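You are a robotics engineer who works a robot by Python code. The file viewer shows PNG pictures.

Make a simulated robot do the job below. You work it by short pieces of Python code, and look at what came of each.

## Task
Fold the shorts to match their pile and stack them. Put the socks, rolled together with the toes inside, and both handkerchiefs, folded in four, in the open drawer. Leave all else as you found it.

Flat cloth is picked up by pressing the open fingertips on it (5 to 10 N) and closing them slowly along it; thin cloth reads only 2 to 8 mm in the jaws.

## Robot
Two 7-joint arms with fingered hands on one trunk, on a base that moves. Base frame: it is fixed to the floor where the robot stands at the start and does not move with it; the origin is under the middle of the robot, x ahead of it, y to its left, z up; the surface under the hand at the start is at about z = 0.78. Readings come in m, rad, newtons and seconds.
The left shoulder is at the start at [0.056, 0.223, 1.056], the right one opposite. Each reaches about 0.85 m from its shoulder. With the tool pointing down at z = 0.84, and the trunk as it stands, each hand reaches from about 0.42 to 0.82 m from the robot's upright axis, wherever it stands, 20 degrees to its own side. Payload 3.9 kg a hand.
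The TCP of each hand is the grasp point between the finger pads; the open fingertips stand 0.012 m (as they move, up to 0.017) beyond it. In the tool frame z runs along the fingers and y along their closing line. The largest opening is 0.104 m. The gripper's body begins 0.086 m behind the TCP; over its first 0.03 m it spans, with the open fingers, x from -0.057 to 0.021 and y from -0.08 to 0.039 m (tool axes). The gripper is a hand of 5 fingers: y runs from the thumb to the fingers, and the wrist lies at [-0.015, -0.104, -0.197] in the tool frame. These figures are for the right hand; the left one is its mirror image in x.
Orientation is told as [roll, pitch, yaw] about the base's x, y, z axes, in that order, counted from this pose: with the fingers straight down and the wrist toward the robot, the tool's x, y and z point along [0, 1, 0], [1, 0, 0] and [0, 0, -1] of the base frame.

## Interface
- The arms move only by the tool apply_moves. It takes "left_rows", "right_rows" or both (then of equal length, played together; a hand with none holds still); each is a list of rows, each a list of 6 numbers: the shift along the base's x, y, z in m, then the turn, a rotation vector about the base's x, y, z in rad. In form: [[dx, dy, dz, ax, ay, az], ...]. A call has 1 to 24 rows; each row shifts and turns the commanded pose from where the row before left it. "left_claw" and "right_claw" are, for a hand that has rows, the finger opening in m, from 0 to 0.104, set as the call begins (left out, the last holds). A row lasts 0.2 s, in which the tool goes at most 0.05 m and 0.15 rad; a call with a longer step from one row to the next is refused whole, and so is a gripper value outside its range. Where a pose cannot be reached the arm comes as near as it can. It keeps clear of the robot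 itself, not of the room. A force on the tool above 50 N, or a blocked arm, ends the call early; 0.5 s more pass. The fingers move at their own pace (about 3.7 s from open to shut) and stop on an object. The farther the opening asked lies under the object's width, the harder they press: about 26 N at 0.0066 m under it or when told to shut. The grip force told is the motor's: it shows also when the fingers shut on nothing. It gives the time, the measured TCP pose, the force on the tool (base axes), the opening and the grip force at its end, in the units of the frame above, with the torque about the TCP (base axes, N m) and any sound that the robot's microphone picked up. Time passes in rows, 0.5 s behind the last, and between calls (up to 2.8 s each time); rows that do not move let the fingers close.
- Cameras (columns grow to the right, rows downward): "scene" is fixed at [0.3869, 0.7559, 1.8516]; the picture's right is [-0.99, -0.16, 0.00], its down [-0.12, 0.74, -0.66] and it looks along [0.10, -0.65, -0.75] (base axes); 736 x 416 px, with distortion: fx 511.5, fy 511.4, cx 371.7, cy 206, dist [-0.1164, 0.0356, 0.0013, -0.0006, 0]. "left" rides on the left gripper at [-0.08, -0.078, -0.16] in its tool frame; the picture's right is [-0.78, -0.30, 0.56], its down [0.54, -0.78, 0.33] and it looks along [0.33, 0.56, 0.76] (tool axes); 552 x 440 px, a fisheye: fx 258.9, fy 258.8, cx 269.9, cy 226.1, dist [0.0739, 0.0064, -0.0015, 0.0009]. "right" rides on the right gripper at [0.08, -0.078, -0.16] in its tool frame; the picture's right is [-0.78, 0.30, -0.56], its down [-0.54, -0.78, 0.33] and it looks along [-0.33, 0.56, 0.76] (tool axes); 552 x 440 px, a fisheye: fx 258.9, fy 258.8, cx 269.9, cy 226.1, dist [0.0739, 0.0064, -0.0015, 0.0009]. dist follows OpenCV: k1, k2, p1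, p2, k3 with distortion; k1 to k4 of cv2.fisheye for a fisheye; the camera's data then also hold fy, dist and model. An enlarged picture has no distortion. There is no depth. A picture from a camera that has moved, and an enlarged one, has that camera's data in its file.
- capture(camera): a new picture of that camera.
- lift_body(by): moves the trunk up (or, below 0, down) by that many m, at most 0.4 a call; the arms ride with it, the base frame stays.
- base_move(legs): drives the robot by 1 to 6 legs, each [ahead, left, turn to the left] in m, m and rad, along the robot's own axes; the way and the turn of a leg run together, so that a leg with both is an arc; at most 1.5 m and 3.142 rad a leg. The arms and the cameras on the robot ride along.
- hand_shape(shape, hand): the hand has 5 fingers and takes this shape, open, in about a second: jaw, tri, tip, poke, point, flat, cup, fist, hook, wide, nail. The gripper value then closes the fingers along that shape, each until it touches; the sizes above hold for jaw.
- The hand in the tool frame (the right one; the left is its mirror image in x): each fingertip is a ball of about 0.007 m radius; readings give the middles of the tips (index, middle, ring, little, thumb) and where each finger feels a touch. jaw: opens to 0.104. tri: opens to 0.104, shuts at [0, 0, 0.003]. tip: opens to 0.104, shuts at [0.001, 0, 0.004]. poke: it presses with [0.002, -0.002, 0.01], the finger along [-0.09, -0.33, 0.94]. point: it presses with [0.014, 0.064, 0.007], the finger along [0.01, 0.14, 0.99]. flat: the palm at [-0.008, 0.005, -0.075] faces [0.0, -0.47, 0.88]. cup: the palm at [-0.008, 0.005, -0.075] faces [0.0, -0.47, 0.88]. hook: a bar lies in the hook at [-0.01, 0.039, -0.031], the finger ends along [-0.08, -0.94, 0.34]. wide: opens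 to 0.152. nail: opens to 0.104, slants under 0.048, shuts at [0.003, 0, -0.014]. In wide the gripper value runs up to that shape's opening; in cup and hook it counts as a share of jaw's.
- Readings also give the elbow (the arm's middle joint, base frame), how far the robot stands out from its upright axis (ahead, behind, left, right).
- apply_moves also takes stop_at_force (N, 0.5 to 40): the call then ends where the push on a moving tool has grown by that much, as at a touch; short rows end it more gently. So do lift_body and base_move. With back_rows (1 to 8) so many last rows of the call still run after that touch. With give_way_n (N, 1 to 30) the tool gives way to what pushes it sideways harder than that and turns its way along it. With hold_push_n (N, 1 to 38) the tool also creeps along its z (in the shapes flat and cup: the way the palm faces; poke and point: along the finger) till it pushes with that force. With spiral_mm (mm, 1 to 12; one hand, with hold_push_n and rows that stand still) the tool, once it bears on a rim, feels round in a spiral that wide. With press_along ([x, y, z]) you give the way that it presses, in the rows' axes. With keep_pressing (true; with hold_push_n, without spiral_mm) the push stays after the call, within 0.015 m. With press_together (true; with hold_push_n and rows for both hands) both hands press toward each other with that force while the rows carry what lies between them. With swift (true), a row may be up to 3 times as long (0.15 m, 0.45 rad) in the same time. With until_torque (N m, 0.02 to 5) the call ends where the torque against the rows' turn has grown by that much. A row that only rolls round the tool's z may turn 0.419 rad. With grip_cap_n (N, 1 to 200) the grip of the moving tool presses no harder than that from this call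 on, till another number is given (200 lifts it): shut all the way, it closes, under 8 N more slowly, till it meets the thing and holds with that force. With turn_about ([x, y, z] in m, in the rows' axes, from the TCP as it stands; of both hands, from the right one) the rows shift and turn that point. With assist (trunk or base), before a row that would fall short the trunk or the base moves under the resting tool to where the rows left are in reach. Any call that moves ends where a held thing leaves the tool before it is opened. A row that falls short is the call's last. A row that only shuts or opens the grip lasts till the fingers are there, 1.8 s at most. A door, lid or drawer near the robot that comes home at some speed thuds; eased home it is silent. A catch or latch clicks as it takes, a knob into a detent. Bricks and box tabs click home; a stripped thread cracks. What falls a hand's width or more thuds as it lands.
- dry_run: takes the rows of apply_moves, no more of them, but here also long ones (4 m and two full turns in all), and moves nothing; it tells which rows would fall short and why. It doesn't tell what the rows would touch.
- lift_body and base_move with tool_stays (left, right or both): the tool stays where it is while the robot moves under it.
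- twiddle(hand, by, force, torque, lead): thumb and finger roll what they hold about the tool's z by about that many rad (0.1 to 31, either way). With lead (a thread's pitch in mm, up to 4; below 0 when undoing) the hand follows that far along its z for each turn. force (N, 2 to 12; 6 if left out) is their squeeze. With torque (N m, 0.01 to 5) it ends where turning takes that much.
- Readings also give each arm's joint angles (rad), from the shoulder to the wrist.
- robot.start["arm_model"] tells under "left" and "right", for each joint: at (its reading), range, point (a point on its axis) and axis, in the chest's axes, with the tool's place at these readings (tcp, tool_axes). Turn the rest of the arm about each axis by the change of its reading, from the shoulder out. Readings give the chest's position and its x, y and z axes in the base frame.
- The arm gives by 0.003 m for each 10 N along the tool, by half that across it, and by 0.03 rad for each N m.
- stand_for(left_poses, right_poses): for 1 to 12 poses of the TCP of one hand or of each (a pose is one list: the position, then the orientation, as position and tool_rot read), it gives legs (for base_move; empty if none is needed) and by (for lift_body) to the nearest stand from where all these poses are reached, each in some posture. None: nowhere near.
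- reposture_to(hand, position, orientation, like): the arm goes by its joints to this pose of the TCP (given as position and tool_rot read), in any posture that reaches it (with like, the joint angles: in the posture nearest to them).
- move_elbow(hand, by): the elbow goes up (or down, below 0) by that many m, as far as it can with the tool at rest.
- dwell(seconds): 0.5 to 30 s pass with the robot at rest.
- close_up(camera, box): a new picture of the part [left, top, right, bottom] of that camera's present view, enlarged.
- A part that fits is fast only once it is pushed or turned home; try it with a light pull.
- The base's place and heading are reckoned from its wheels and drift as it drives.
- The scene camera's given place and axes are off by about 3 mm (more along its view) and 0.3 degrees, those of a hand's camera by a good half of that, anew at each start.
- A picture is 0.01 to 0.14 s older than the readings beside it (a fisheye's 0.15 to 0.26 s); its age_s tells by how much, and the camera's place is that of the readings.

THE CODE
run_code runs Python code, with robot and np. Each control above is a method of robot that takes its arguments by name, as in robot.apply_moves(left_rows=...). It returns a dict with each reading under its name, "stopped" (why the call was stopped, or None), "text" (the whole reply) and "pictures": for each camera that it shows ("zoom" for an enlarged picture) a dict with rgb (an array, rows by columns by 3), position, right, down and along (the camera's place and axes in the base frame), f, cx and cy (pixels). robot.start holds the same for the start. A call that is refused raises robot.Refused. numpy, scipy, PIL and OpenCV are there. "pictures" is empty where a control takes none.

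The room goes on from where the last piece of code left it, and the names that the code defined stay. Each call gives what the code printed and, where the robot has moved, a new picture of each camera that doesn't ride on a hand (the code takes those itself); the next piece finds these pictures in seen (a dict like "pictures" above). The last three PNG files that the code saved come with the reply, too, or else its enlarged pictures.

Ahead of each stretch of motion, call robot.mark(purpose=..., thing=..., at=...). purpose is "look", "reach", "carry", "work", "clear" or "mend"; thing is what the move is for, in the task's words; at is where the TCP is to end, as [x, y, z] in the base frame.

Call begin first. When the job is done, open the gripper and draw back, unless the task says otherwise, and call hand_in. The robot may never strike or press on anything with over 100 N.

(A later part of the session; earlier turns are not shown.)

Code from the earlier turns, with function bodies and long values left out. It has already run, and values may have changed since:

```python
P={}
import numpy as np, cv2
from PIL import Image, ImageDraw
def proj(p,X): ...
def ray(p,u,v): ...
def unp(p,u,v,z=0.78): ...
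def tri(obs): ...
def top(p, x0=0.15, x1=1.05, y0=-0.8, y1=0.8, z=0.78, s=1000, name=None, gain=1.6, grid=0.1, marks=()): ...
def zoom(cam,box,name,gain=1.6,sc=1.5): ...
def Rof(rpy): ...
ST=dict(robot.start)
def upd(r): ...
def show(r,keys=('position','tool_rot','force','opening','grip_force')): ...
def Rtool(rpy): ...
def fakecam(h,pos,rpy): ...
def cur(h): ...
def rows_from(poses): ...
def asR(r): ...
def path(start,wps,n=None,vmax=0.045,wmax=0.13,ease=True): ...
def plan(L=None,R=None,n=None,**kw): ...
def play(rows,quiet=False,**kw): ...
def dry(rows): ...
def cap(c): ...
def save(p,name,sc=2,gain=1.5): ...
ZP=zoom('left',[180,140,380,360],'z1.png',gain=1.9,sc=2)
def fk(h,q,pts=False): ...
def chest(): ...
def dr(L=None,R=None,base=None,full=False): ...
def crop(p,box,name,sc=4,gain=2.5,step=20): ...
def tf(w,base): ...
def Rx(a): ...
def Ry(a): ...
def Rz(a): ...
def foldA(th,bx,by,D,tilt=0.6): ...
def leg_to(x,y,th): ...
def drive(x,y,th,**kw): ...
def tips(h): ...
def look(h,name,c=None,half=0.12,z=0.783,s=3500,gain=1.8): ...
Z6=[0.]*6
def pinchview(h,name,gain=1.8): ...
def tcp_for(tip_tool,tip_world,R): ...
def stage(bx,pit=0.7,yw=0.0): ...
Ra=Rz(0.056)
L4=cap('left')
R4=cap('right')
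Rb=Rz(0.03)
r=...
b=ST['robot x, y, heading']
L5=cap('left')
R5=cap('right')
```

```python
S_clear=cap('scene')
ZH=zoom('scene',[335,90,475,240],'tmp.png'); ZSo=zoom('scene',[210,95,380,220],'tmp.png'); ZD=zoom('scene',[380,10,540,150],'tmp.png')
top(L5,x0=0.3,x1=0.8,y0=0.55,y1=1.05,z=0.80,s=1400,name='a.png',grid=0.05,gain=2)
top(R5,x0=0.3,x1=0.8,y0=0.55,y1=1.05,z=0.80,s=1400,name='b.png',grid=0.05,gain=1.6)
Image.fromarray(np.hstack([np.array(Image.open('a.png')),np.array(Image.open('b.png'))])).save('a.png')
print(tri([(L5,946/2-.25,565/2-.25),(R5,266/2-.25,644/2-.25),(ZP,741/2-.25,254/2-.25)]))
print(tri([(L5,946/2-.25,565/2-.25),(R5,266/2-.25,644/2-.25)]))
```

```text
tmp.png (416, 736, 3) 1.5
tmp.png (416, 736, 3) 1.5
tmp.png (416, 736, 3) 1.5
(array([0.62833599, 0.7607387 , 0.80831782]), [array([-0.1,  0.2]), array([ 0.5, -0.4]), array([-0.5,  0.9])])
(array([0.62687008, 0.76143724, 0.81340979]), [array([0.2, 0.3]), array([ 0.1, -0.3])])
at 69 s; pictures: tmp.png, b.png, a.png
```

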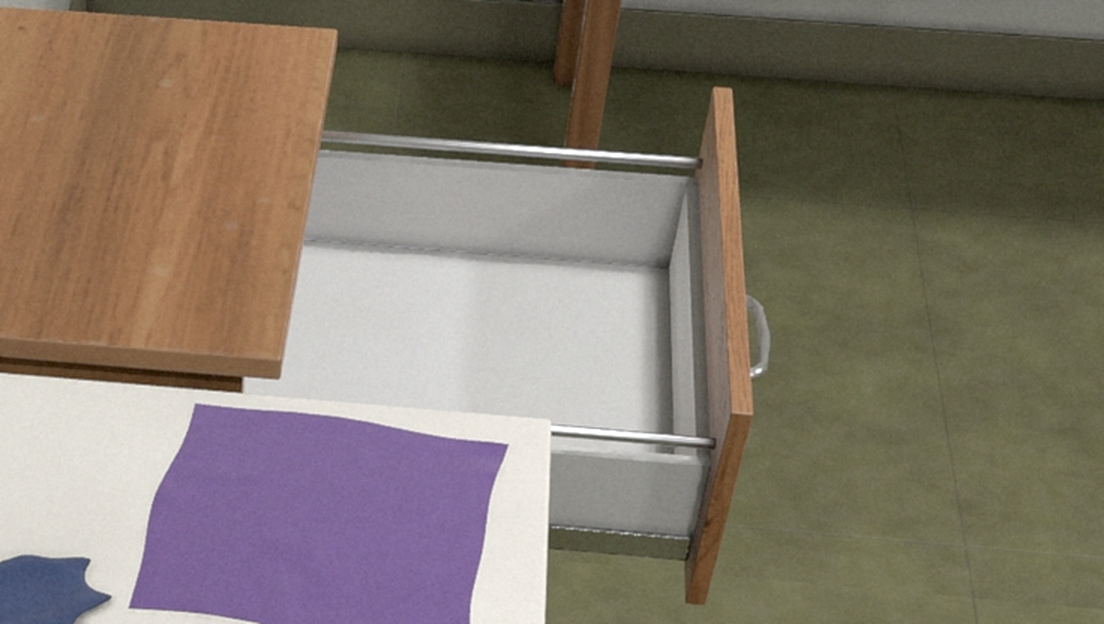

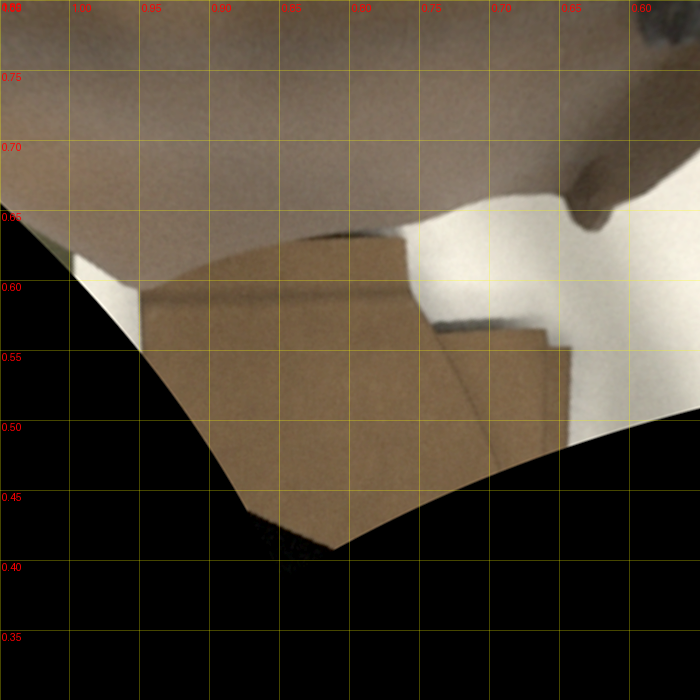

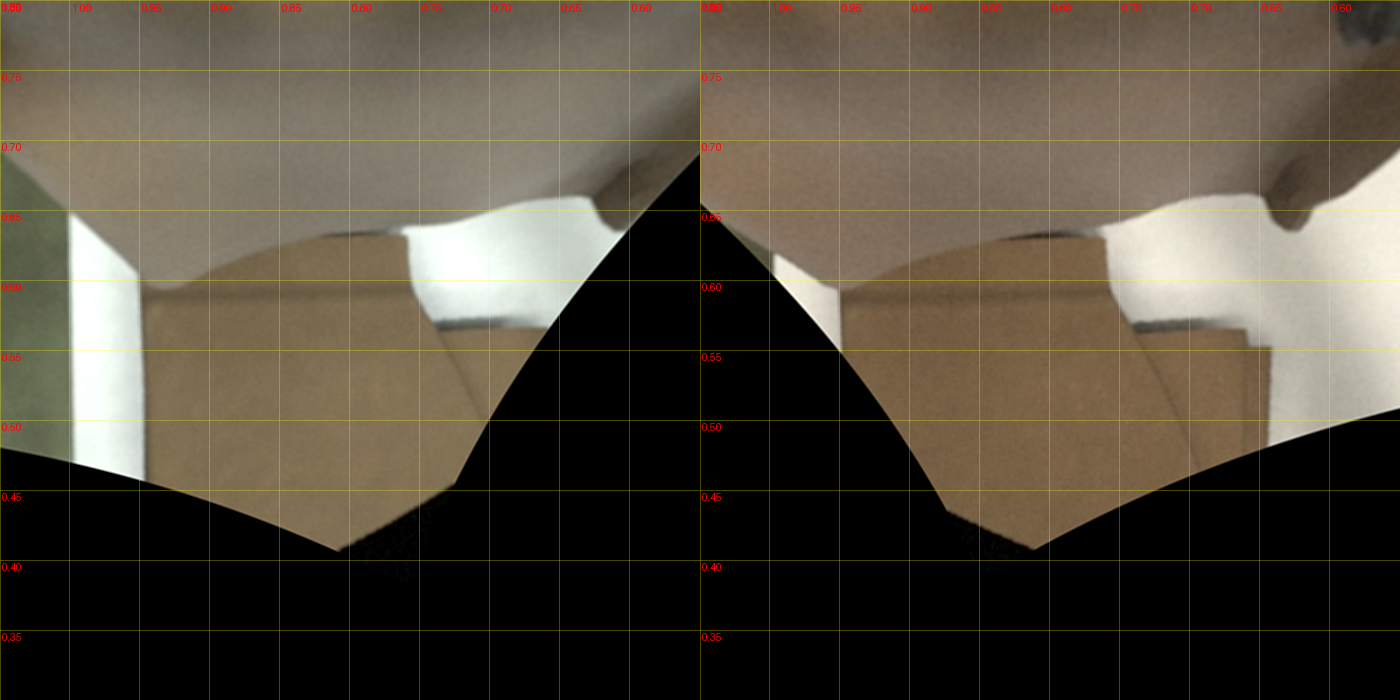

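```python
Rb=Rz(0.025)
prof=[(0.675,1.085,-0.25),(0.675,1.062,-0.3),(0.635,1.035,-0.35),(0.58,1.0,-0.4),(0.51,0.945,-0.5)]
prof2=[(0.45,0.885,-0.6),(0.415,0.85,-0.7),(0.392,0.836,-0.75)]
def two(prof): 
    return ([([x-0.0026,0.910+0.025*(x-0.39),z],Rb*Ry(p)) for x,z,p in prof],[([x+0.0026,0.7005+0.025*(x-0.39),z],Rb*Ry(p)) for x,z,p in prof])
La,Ra_=two(prof); Lb,Rb_=two(prof2)
t=dr(L=La+Lb,R=Ra_+Rb_); print(t)
if 'every row' in t:
    robot.mark(purpose='carry',thing='shorts',at=[0.39,0.91,0.836])
    r=play(plan(L=La,R=Ra_,vmax=0.02))
    L5=cap('left'); R5=cap('right'); save(L5,'a.png',sc=2); save(R5,'b.png',sc=2); print(ST['left_elbow'],ST['right_elbow'])
```

```text
every row is in reach
t 72.3 stopped: None
  left {'position': [0.5068, 0.9122, 0.9452], 'tool_rot': [0.004, -0.497, 0.023], 'force': [0.5, -1.6, -1.5], 'opening': 0.0, 'grip_force': 26.3}
  right {'position': [0.5117, 0.7031, 0.9445], 'tool_rot': [0.005, -0.497, 0.023], 'force': [0.5, 0.0, -0.4], 'opening': 0.0, 'grip_force': 26.5}
  | left joints allow a turn about the tool's z of: [4.014, -1.745]
  | right joints allow a turn about the tool's z of: [1.396, -4.014]
[0.235, 1.209, 1.019] [0.219, 0.437, 0.927]
at 72 s; pictures: scene, a.png, b.png
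```

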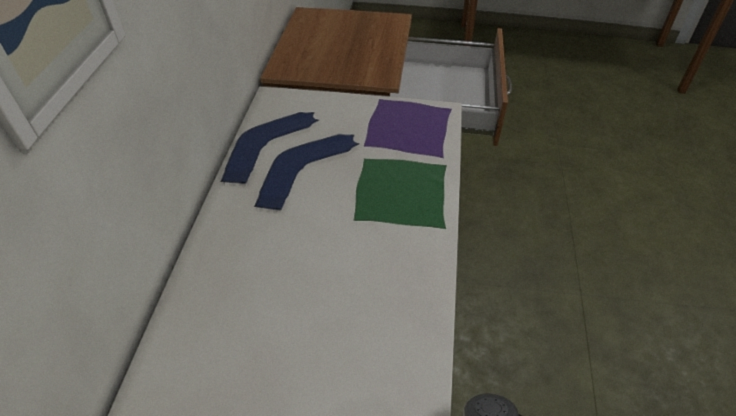

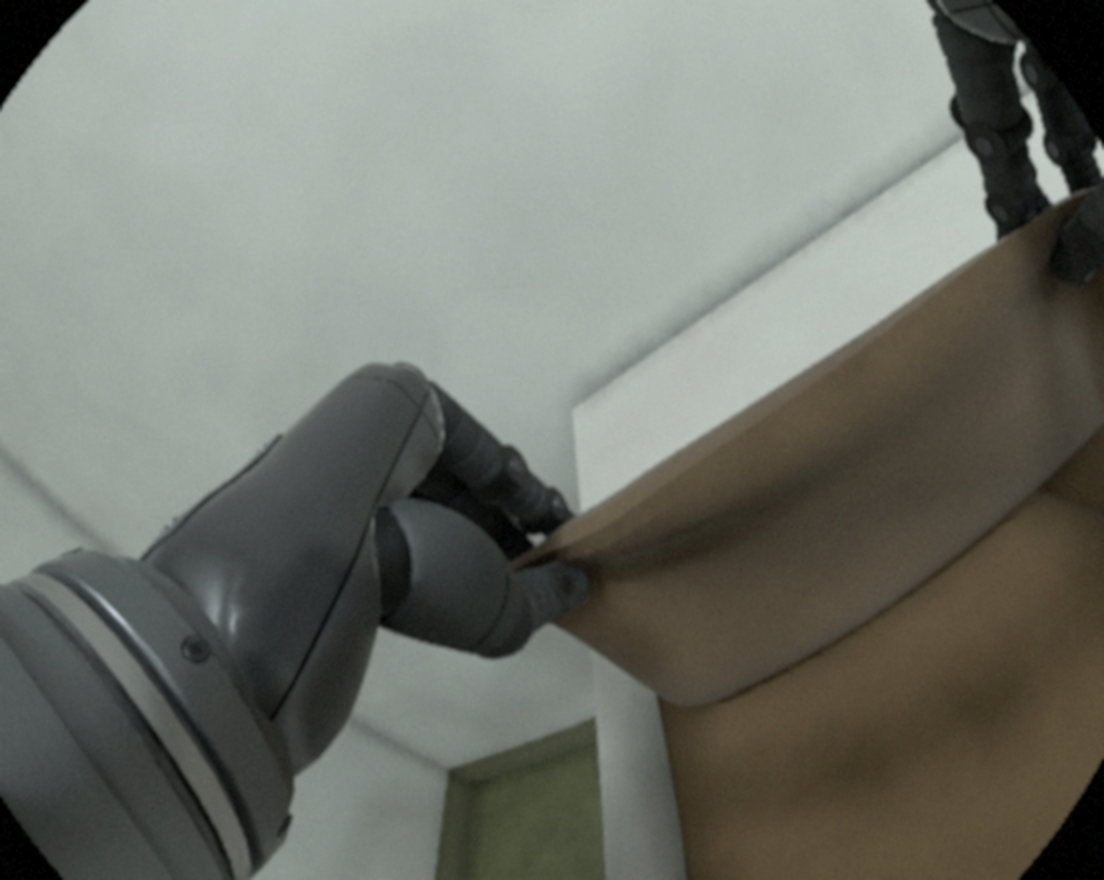

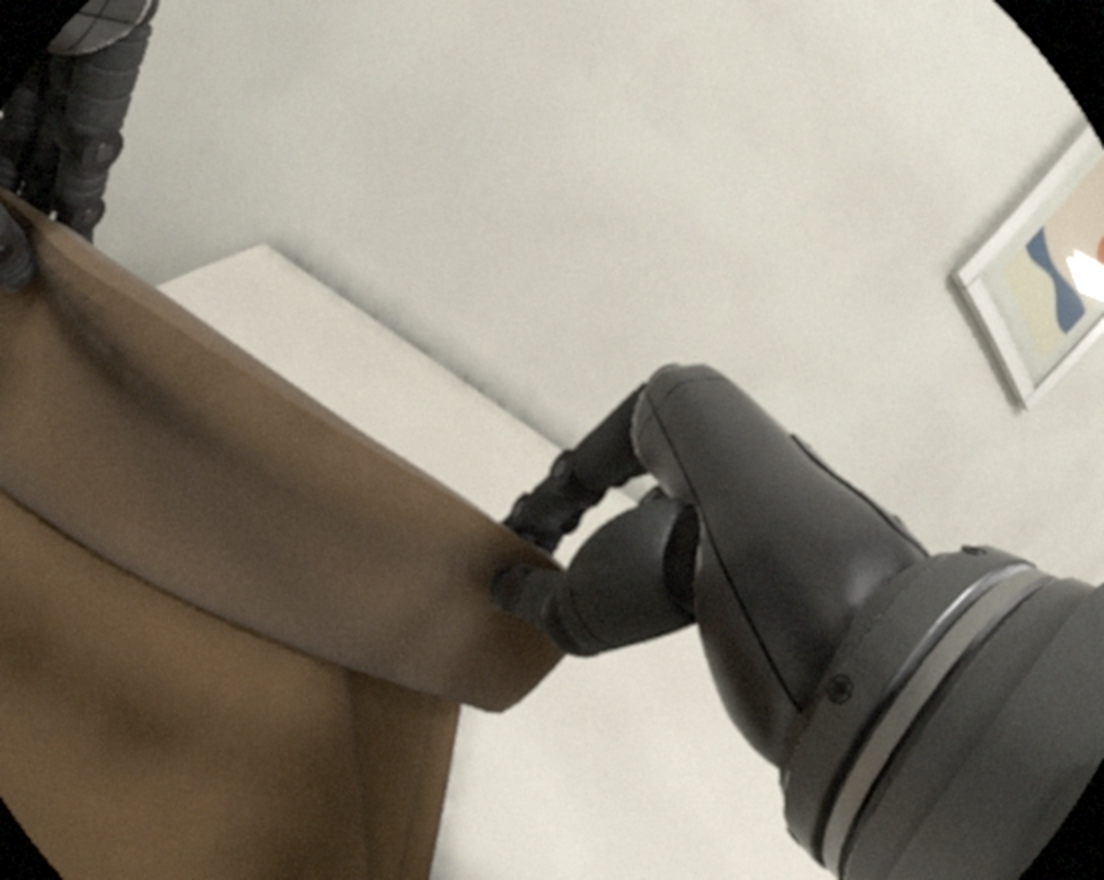

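```python
r=play(plan(L=Lb,R=Rb_,vmax=0.018))
L5=cap('left'); R5=cap('right'); save(L5,'a.png',sc=2); save(R5,'b.png',sc=2); print(ST['left_elbow'],ST['right_elbow'])
top(L5,x0=0.25,x1=0.75,y0=0.55,y1=1.05,z=0.815,s=1400,name='c.png',grid=0.05,gain=2)
top(R5,x0=0.25,x1=0.75,y0=0.55,y1=1.05,z=0.815,s=1400,name='d.png',grid=0.05,gain=1.6)
def hcat(names,out): Image.fromarray(np.hstack([np.array(Image.open(n)) for n in names])).save(out)
hcat(['c.png','d.png'],'c.png'); import os; os.remove('d.png')
```

```text
t 74.7 stopped: None
  left {'position': [0.3895, 0.9095, 0.8373], 'tool_rot': [-0.004, -0.75, 0.024], 'force': [2.1, -1.4, -0.8], 'opening': 0.0, 'grip_force': 25.7}
  right {'position': [0.395, 0.7006, 0.8372], 'tool_rot': [-0.002, -0.752, 0.03], 'force': [1.5, -0.2, 1.1], 'opening': 0.0, 'grip_force': 26.2}
  | left joints allow a turn about the tool's z of: [1.92, -1.396]
  | right joints allow a turn about the tool's z of: [1.571, -5.585]
[0.197, 1.222, 0.928] [0.115, 0.391, 0.848]
at 75 s; pictures: scene, a.png, b.png, c.png
```

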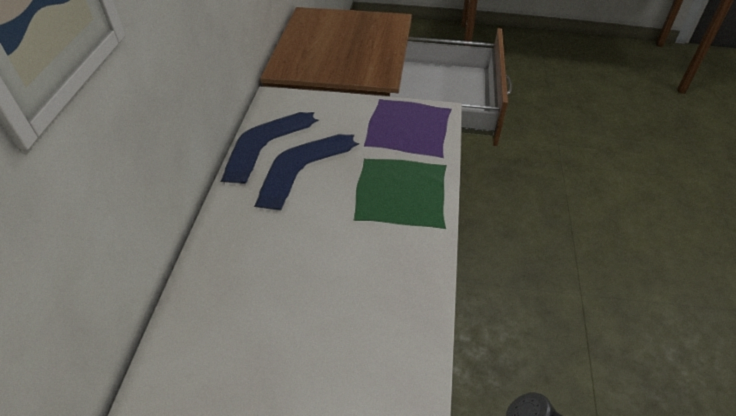

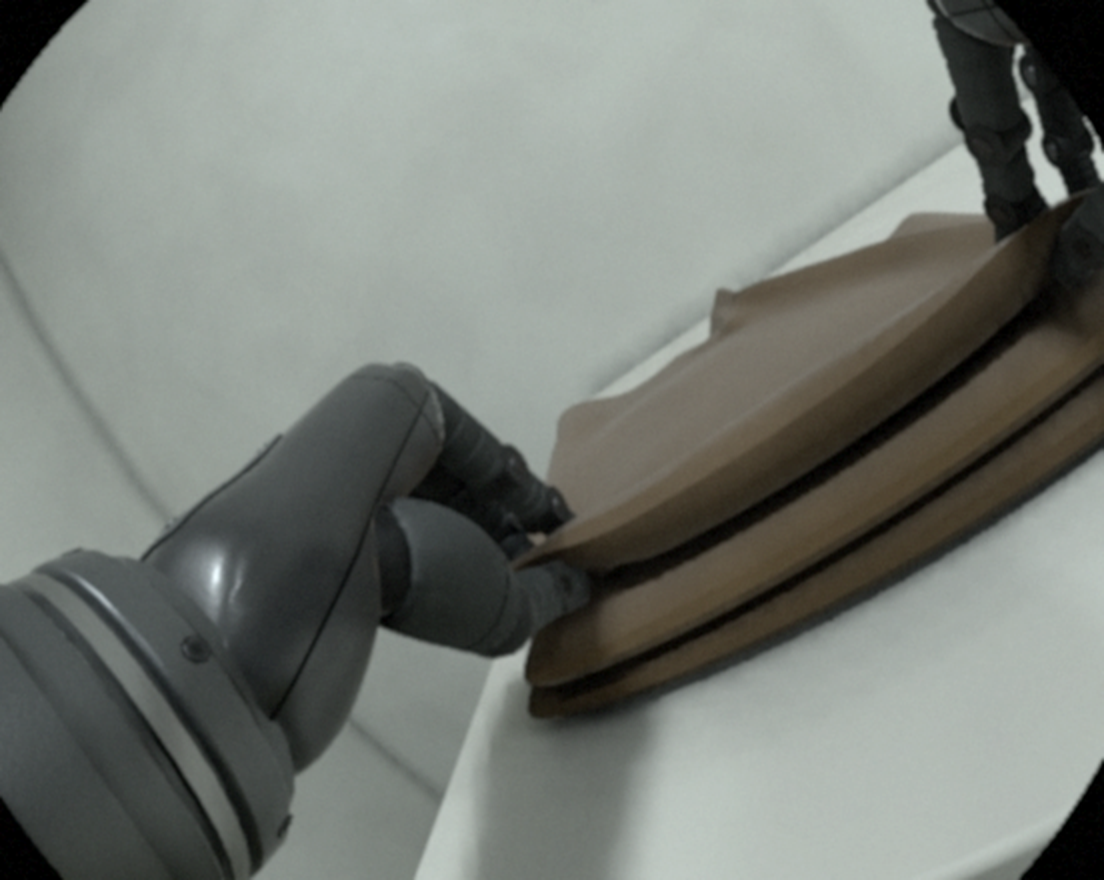

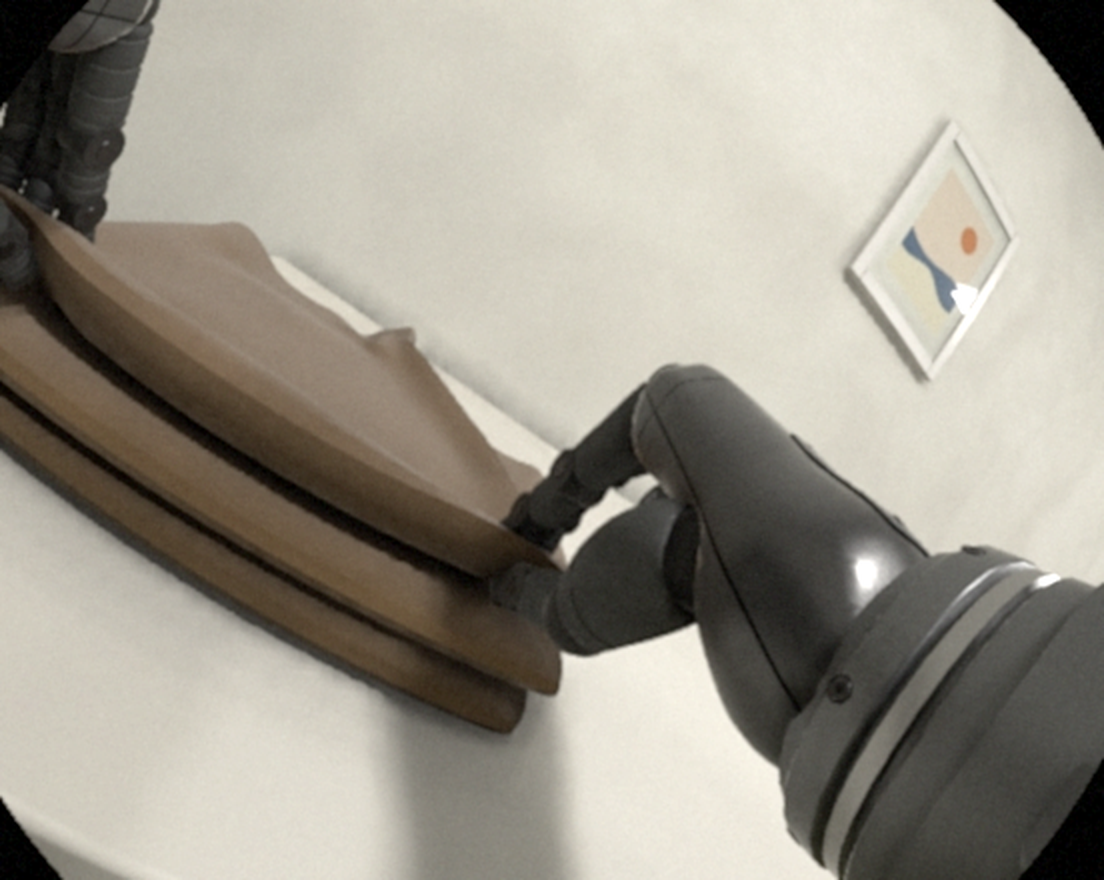

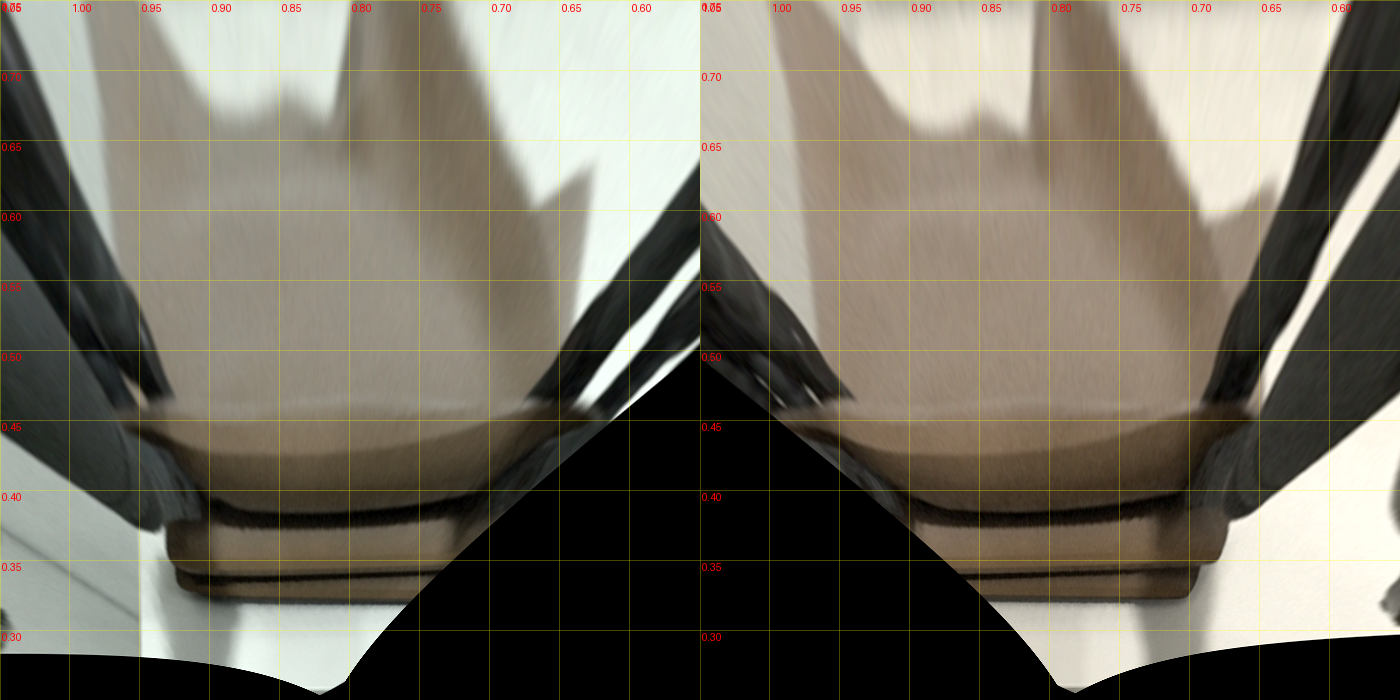

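```python
La,Ra_=two([(0.385,0.846,-0.75)])
Lb,Rb_=two([(0.36,0.848,-0.75),(0.343,0.86,-0.7),(0.35,0.91,-0.5),(0.44,1.0,-0.05)])
t=dr(L=La+Lb,R=Ra_+Rb_); print(t)
```

```text
right hand would fall short: row 3, 4, 5 (row 3: joint 4 at its end (1 is at the shoulder); short by 0.008 m and 0.017 rad; another posture of the arm reaches the last pose; with assist the robot looks for a place from which the rows are in reach)
at 75 s; pictures: scene
```

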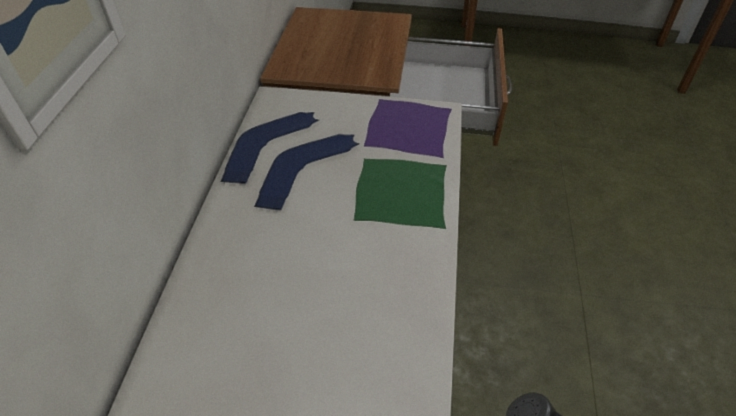

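```python
robot.mark(purpose='clear',thing='shorts',at=[0.385,0.91,0.846])
rows=plan(L=La,R=Ra_,n=5)
r=play(rows,left_claw=0.028,right_claw=0.028)
r=upd(robot.base_move(legs=[[-0.055,0,0]])); show(r)
L5=cap('left'); R5=cap('right'); save(L5,'a.png',sc=1.5); save(R5,'b.png',sc=1.5)
```

```text
t 76.3 stopped: None
  left {'position': [0.3831, 0.9107, 0.8445], 'tool_rot': [-0.002, -0.758, 0.031], 'force': [1.1, -1.3, -1.3], 'opening': 0.0292, 'grip_force': 0.1}
  right {'position': [0.3877, 0.7005, 0.8455], 'tool_rot': [-0.002, -0.749, 0.021], 'force': [0.4, -0.7, 0.5], 'opening': 0.0294, 'grip_force': 0.1}
  | left joints allow a turn about the tool's z of: [1.92, -1.396]
  | right joints allow a turn about the tool's z of: [1.396, -5.585]
t 78.0 stopped: None
  left {'position': [0.3286, 0.9095, 0.8444], 'tool_rot': [0.0, -0.752, 0.031], 'force': [1.1, -1.2, -1.2], 'opening': 0.029, 'grip_force': 0.1}
  right {'position': [0.333, 0.6997, 0.845], 'tool_rot': [-0.002, -0.749, 0.021], 'force': [0.4, -0.5, 0.9], 'opening': 0.0294, 'grip_force': 0.1}
at 78 s; pictures: scene, a.png, b.png
```

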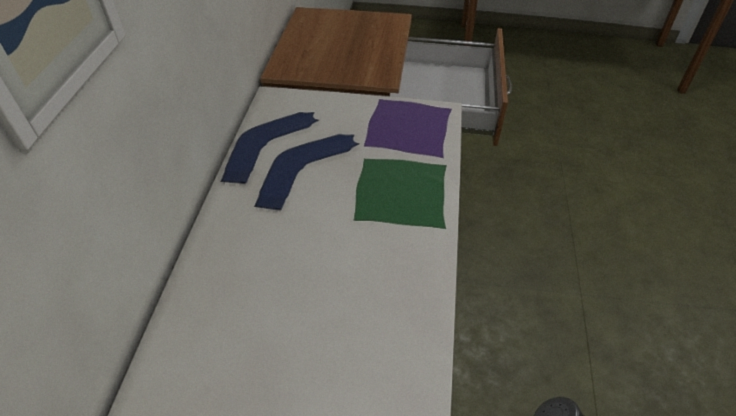

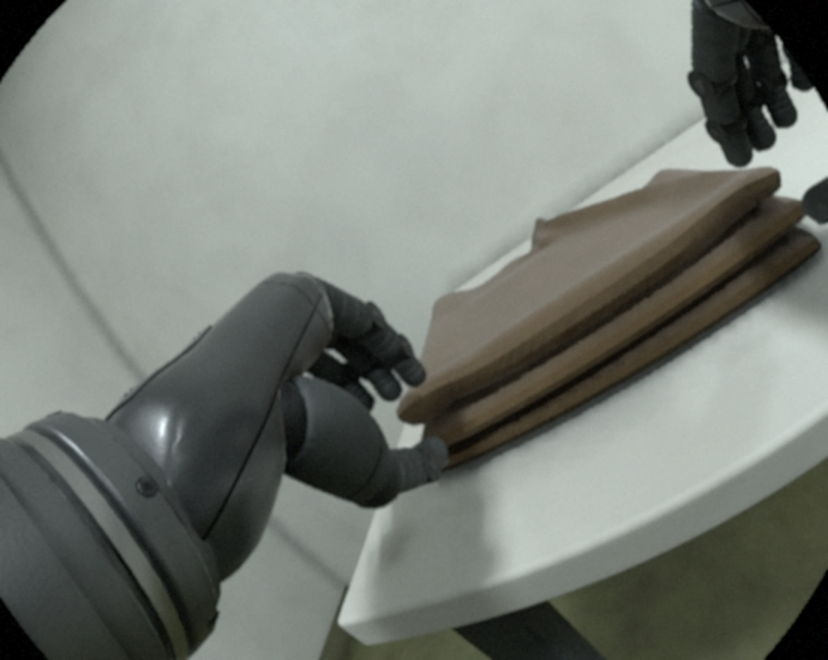

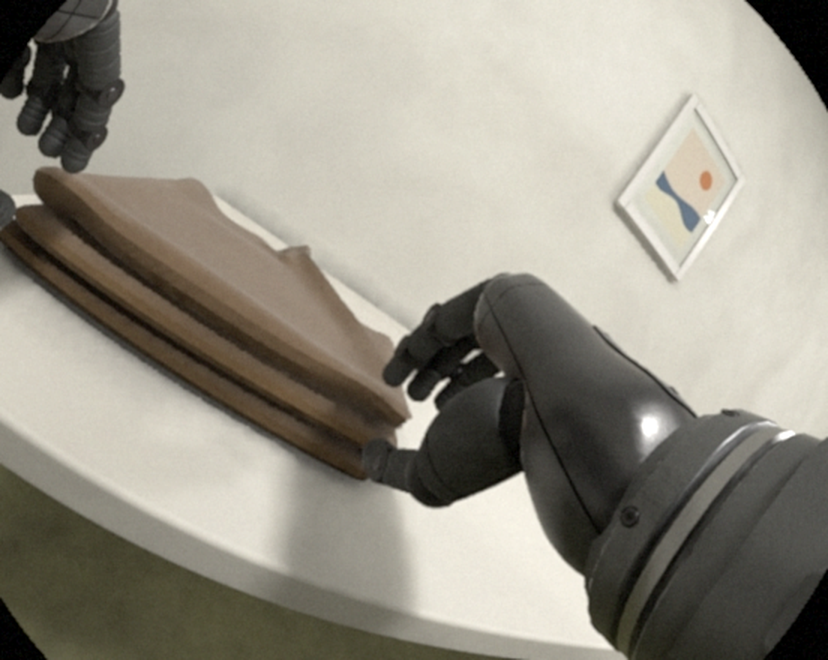

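```python
Lw=[([0.33,0.915,0.90],Ry(-0.6)),([0.47,0.99,1.0],Rz(-0.25))]; Rw=[([0.335,0.69,0.90],Ry(-0.6)),([0.47,0.62,1.0],Rz(0.25))]
rows=plan(L=Lw,R=Rw)
robot.mark(purpose='clear',thing='shorts',at=[0.47,0.99,1.0])
if 'every row' in dry(rows):
    r=play(rows,left_claw=0.04,right_claw=0.04); print(ST['left_elbow'],ST['right_elbow'])
    L6=cap('left'); R6=cap('right'); save(L6,'a.png',sc=2); save(R6,'b.png',sc=2)
    top(L6,x0=0.25,x1=0.75,y0=0.55,y1=1.05,z=0.82,s=1400,name='c.png',grid=0.05,gain=2)
    top(R6,x0=0.25,x1=0.75,y0=0.55,y1=1.05,z=0.82,s=1400,name='d.png',grid=0.05,gain=1.6)
    hcat(['c.png','d.png'],'c.png'); os.remove('d.png')
```

```text
8 rows: every row is in reach
t 80.2 stopped: None
  left {'position': [0.469, 0.9897, 1.0006], 'tool_rot': [-0.005, -0.002, -0.251], 'force': [0.0, -0.4, 0.4], 'opening': 0.0397, 'grip_force': 0.1}
  right {'position': [0.4691, 0.6206, 1.0006], 'tool_rot': [0.003, -0.002, 0.253], 'force': [0.1, 0.0, -0.2], 'opening': 0.0393, 'grip_force': 0.0}
  | left joints allow a turn about the tool's z of: [1.571, -2.094]
  | right joints allow a turn about the tool's z of: [2.094, -1.571]
[0.173, 1.224, 1.071] [0.19, 0.435, 1.001]
at 80 s; pictures: scene, a.png, b.png, c.png
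```

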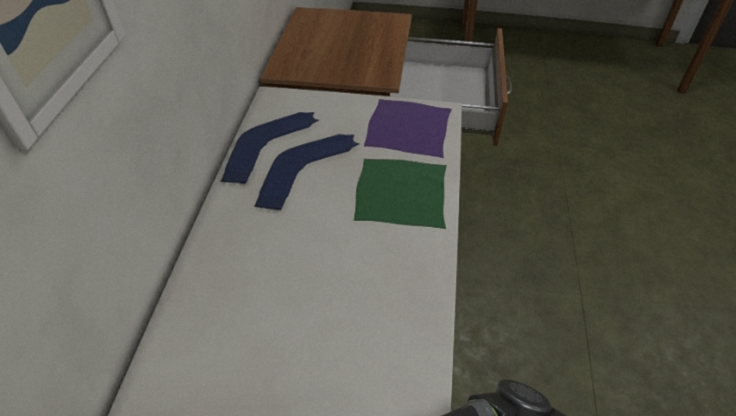

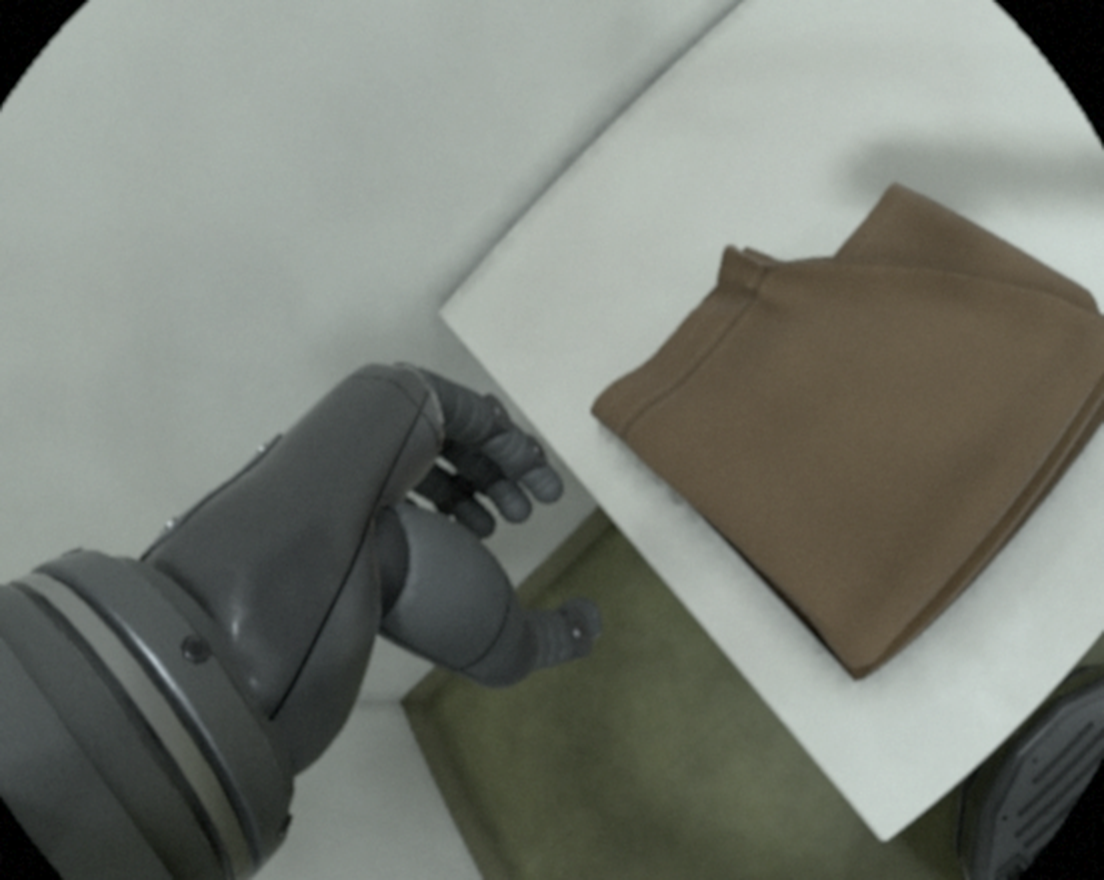

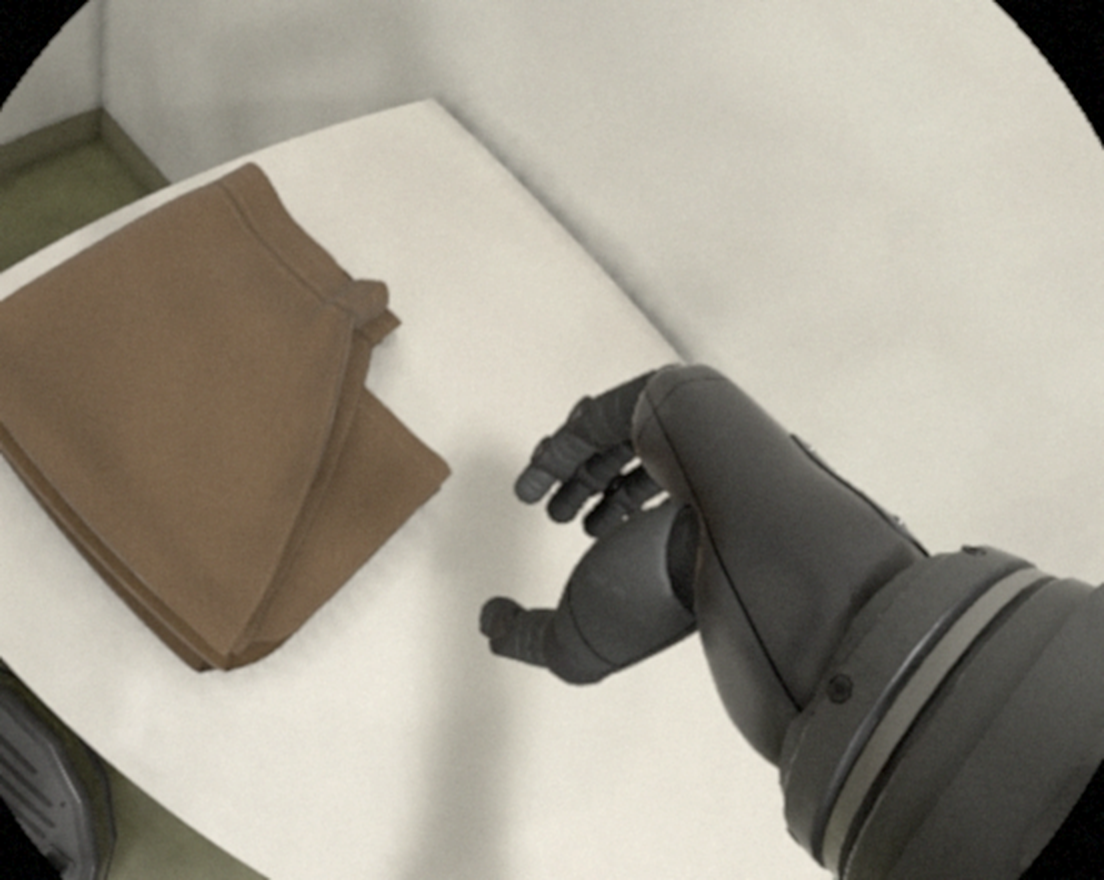

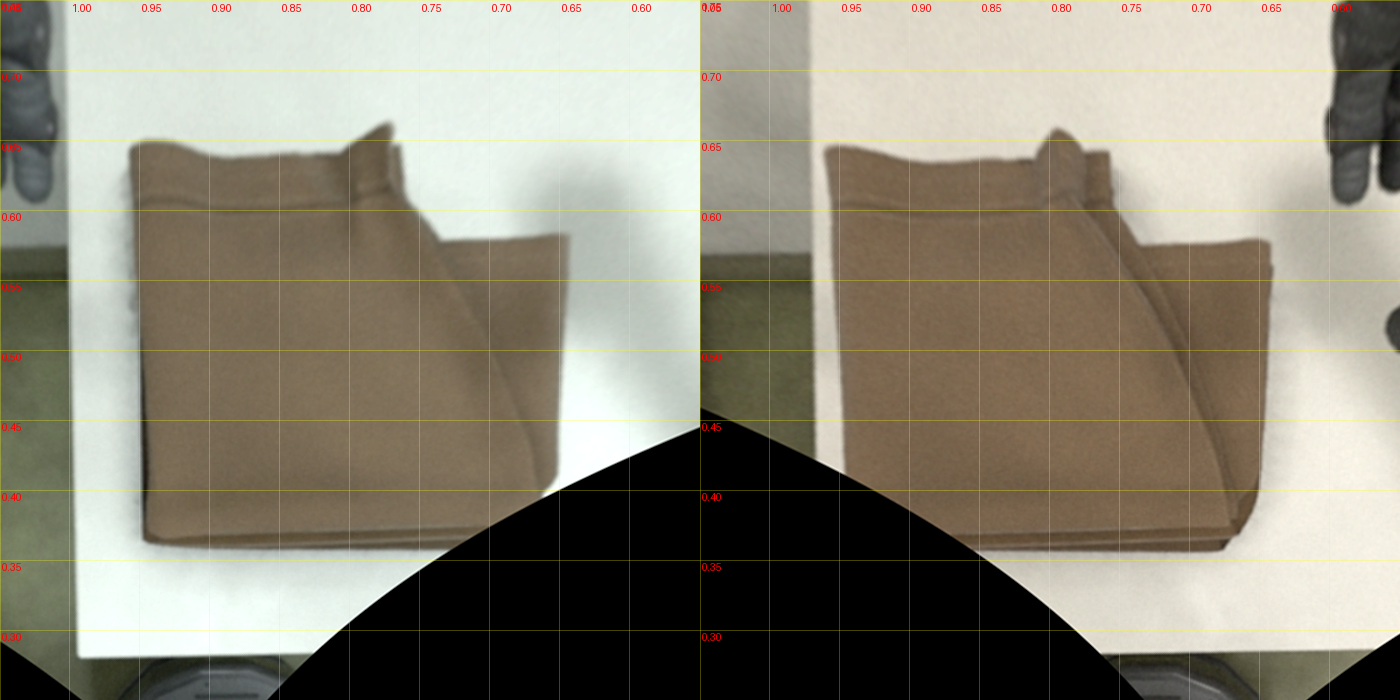

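```python
zoom('right',[130,100,230,200],'a.png',gain=1.8,sc=1.5)
top(ZSo,x0=0.55,x1=1.08,y0=-0.62,y1=-0.05,z=0.784,s=2000,name='b.png',grid=0.05,gain=1.6)
crop(P['right'],(330,110,500,440),'c.png',sc=3,gain=1.5)
```

```text
a.png (552, 552, 3) 1.5
at 80 s; pictures: a.png, b.png, c.png
```

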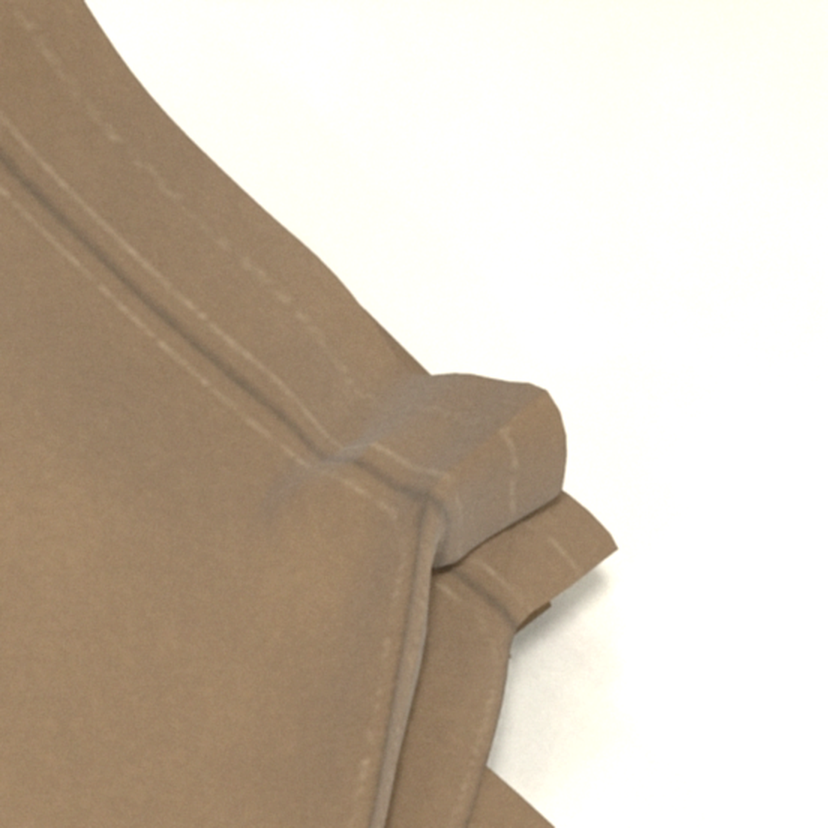

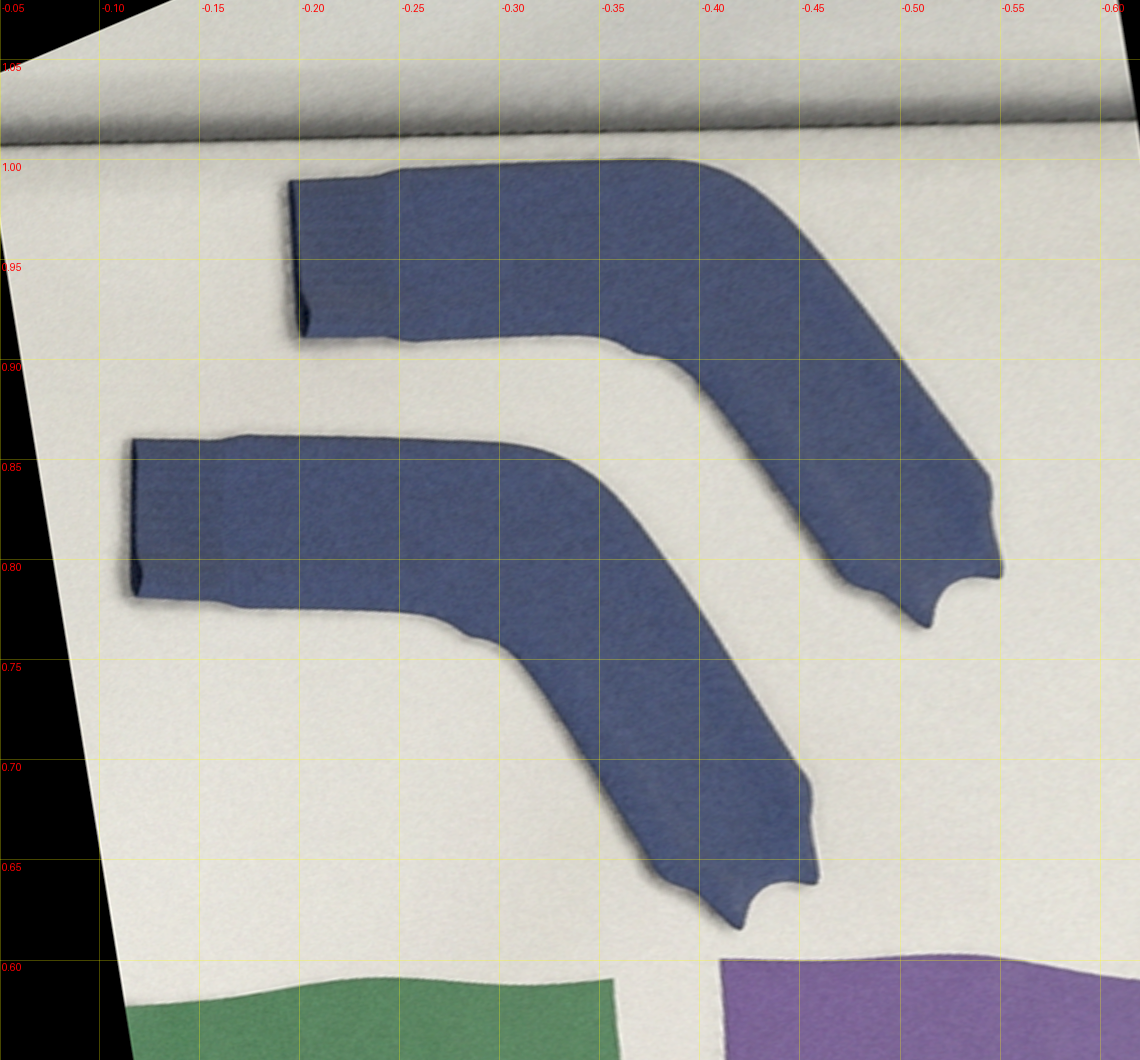

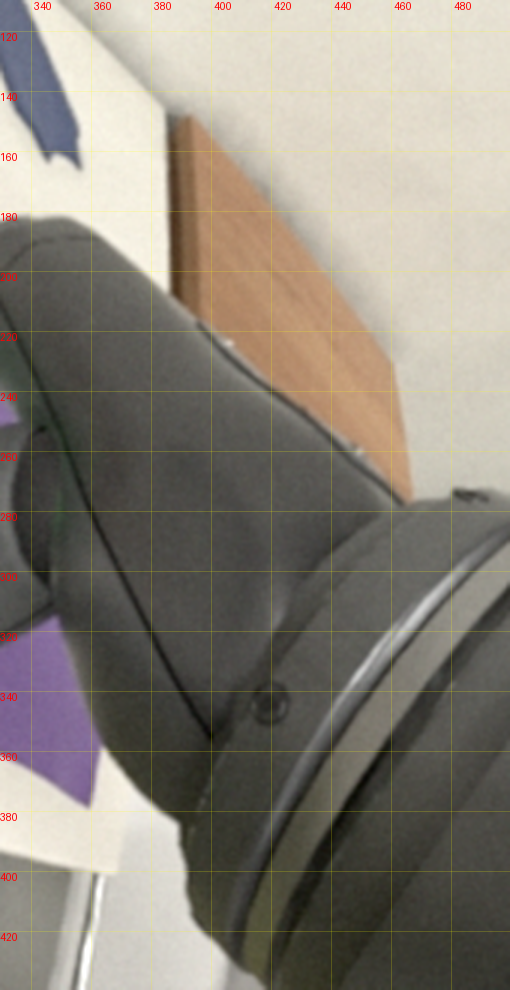

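```python
print(tri([(L6,728/2-.25,246/2-.25),(R6,382/2-.25,282/2-.25)]))
print(tri([(L6,590/2-.25,410/2-.25),(R6,250/2-.25,162/2-.25)]))
print(tri([(L6,897/2-.25,183/2-.25),(R6,450/2-.25,468/2-.25)]))
print('dresser',tri([(P['right'],393,148),(S_clear,261,79)]),tri([(P['right'],461,230),(S_clear,297,8)]))
zoom('left',[330,90,420,170],'a.png',gain=1.8,sc=1.5)
```

```text
(array([0.63339676, 0.7862725 , 0.85033986]), [array([0.7, 0.6]), array([ 0.7, -0.7])])
(array([0.63861797, 0.95595831, 0.82649474]), [array([0.4, 0.4]), array([ 0.4, -0.4])])
(array([0.5772468 , 0.64567714, 0.82246976]), [array([0.2, 0.2]), array([ 0.2, -0.2])])
dresser (array([ 1.02388972, -0.70056105,  0.79042613]), [array([ 0.2, -0. ]), array([-0. ,  0.2])]) (array([ 1.02923651, -1.22175852,  0.79929449]), [array([0.1, 0. ]), array([-0. ,  0.1])])
a.png (552, 552, 3) 1.5
at 80 s; pictures: a.png
```

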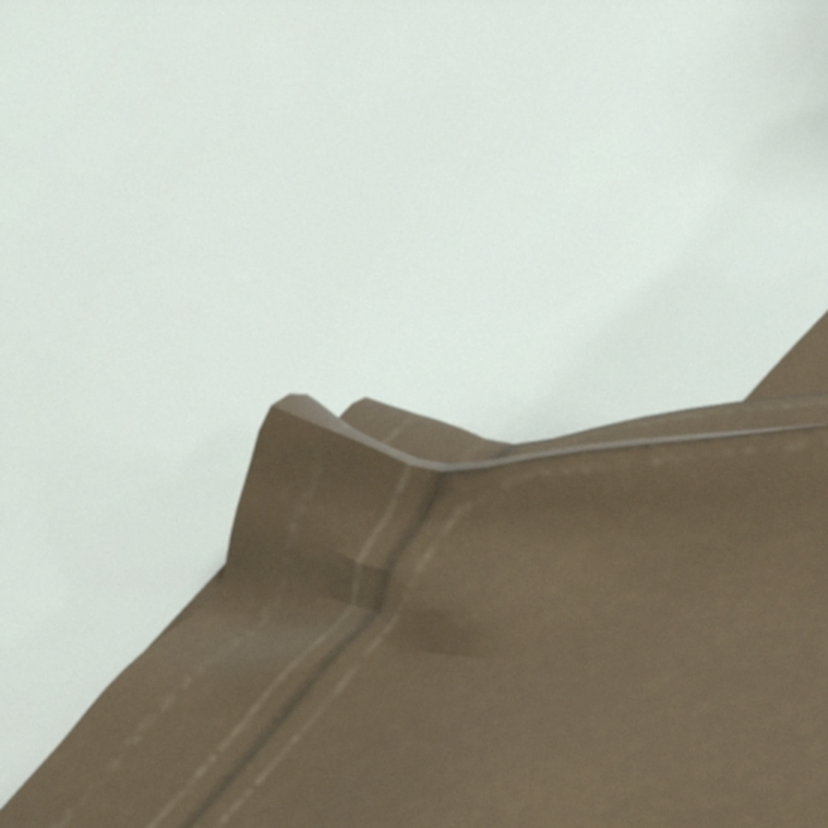

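```python
Rs=Ry(-0.3)*Rz(0.3)
W1=[([0.59,0.80,0.90],Rs),([0.618,0.835,0.848],Rs),([0.618,0.825,0.835],Rs)]
W2=[([0.618,0.79,0.833],Rs),([0.618,0.772,0.829],Rs)]
W3=[([0.615,0.768,0.86],Rs),([0.52,0.66,0.96],Rz(0.3))]
Lpark=[([0.44,1.03,1.0],Rz(-0.5))]
t=dr(R=W1+W2+W3,L=Lpark*7); print(t)
if 'every row' in t:
    robot.mark(purpose='work',thing='shorts',at=[0.618,0.772,0.829])
    play(plan(R=W1,L=Lpark,vmax=0.04),right_claw=0.0,quiet=True)
    play(plan(R=W2,vmax=0.012))
    robot.mark(purpose='clear',thing='shorts',at=[0.52,0.66,0.96])
    play(plan(R=W3),right_claw=0.04)
    L6=cap('left'); R6=cap('right'); save(L6,'a.png',sc=2); save(R6,'b.png',sc=2)
```

```text
every row is in reach
t 84.3 stopped: None
  left {'position': [0.4408, 1.0314, 0.9992], 'tool_rot': [-0.002, -0.002, -0.496], 'force': [-0.1, -0.4, -0.2], 'opening': 0.0397, 'grip_force': 0.1}
  right {'position': [0.6172, 0.7726, 0.8294], 'tool_rot': [-0.089, -0.283, 0.311], 'force': [0.3, 0.4, 1.1], 'opening': 0.0, 'grip_force': 25.8}
  | right joints allow a turn about the tool's z of: [1.047, -0.698]
t 86.2 stopped: None
  left {'position': [0.4411, 1.0311, 0.9988], 'tool_rot': [-0.002, 0.0, -0.496], 'force': [0.0, -0.2, 0.2], 'opening': 0.0397, 'grip_force': 0.1}
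  right {'position': [0.5203, 0.6597, 0.9596], 'tool_rot': [0.005, -0.007, 0.3], 'force': [0.0, -0.1, 0.0], 'opening': 0.0397, 'grip_force': 0.0}
  | right joints allow a turn about the tool's z of: [1.745, -1.222]
at 86 s; pictures: scene, a.png, b.png
```

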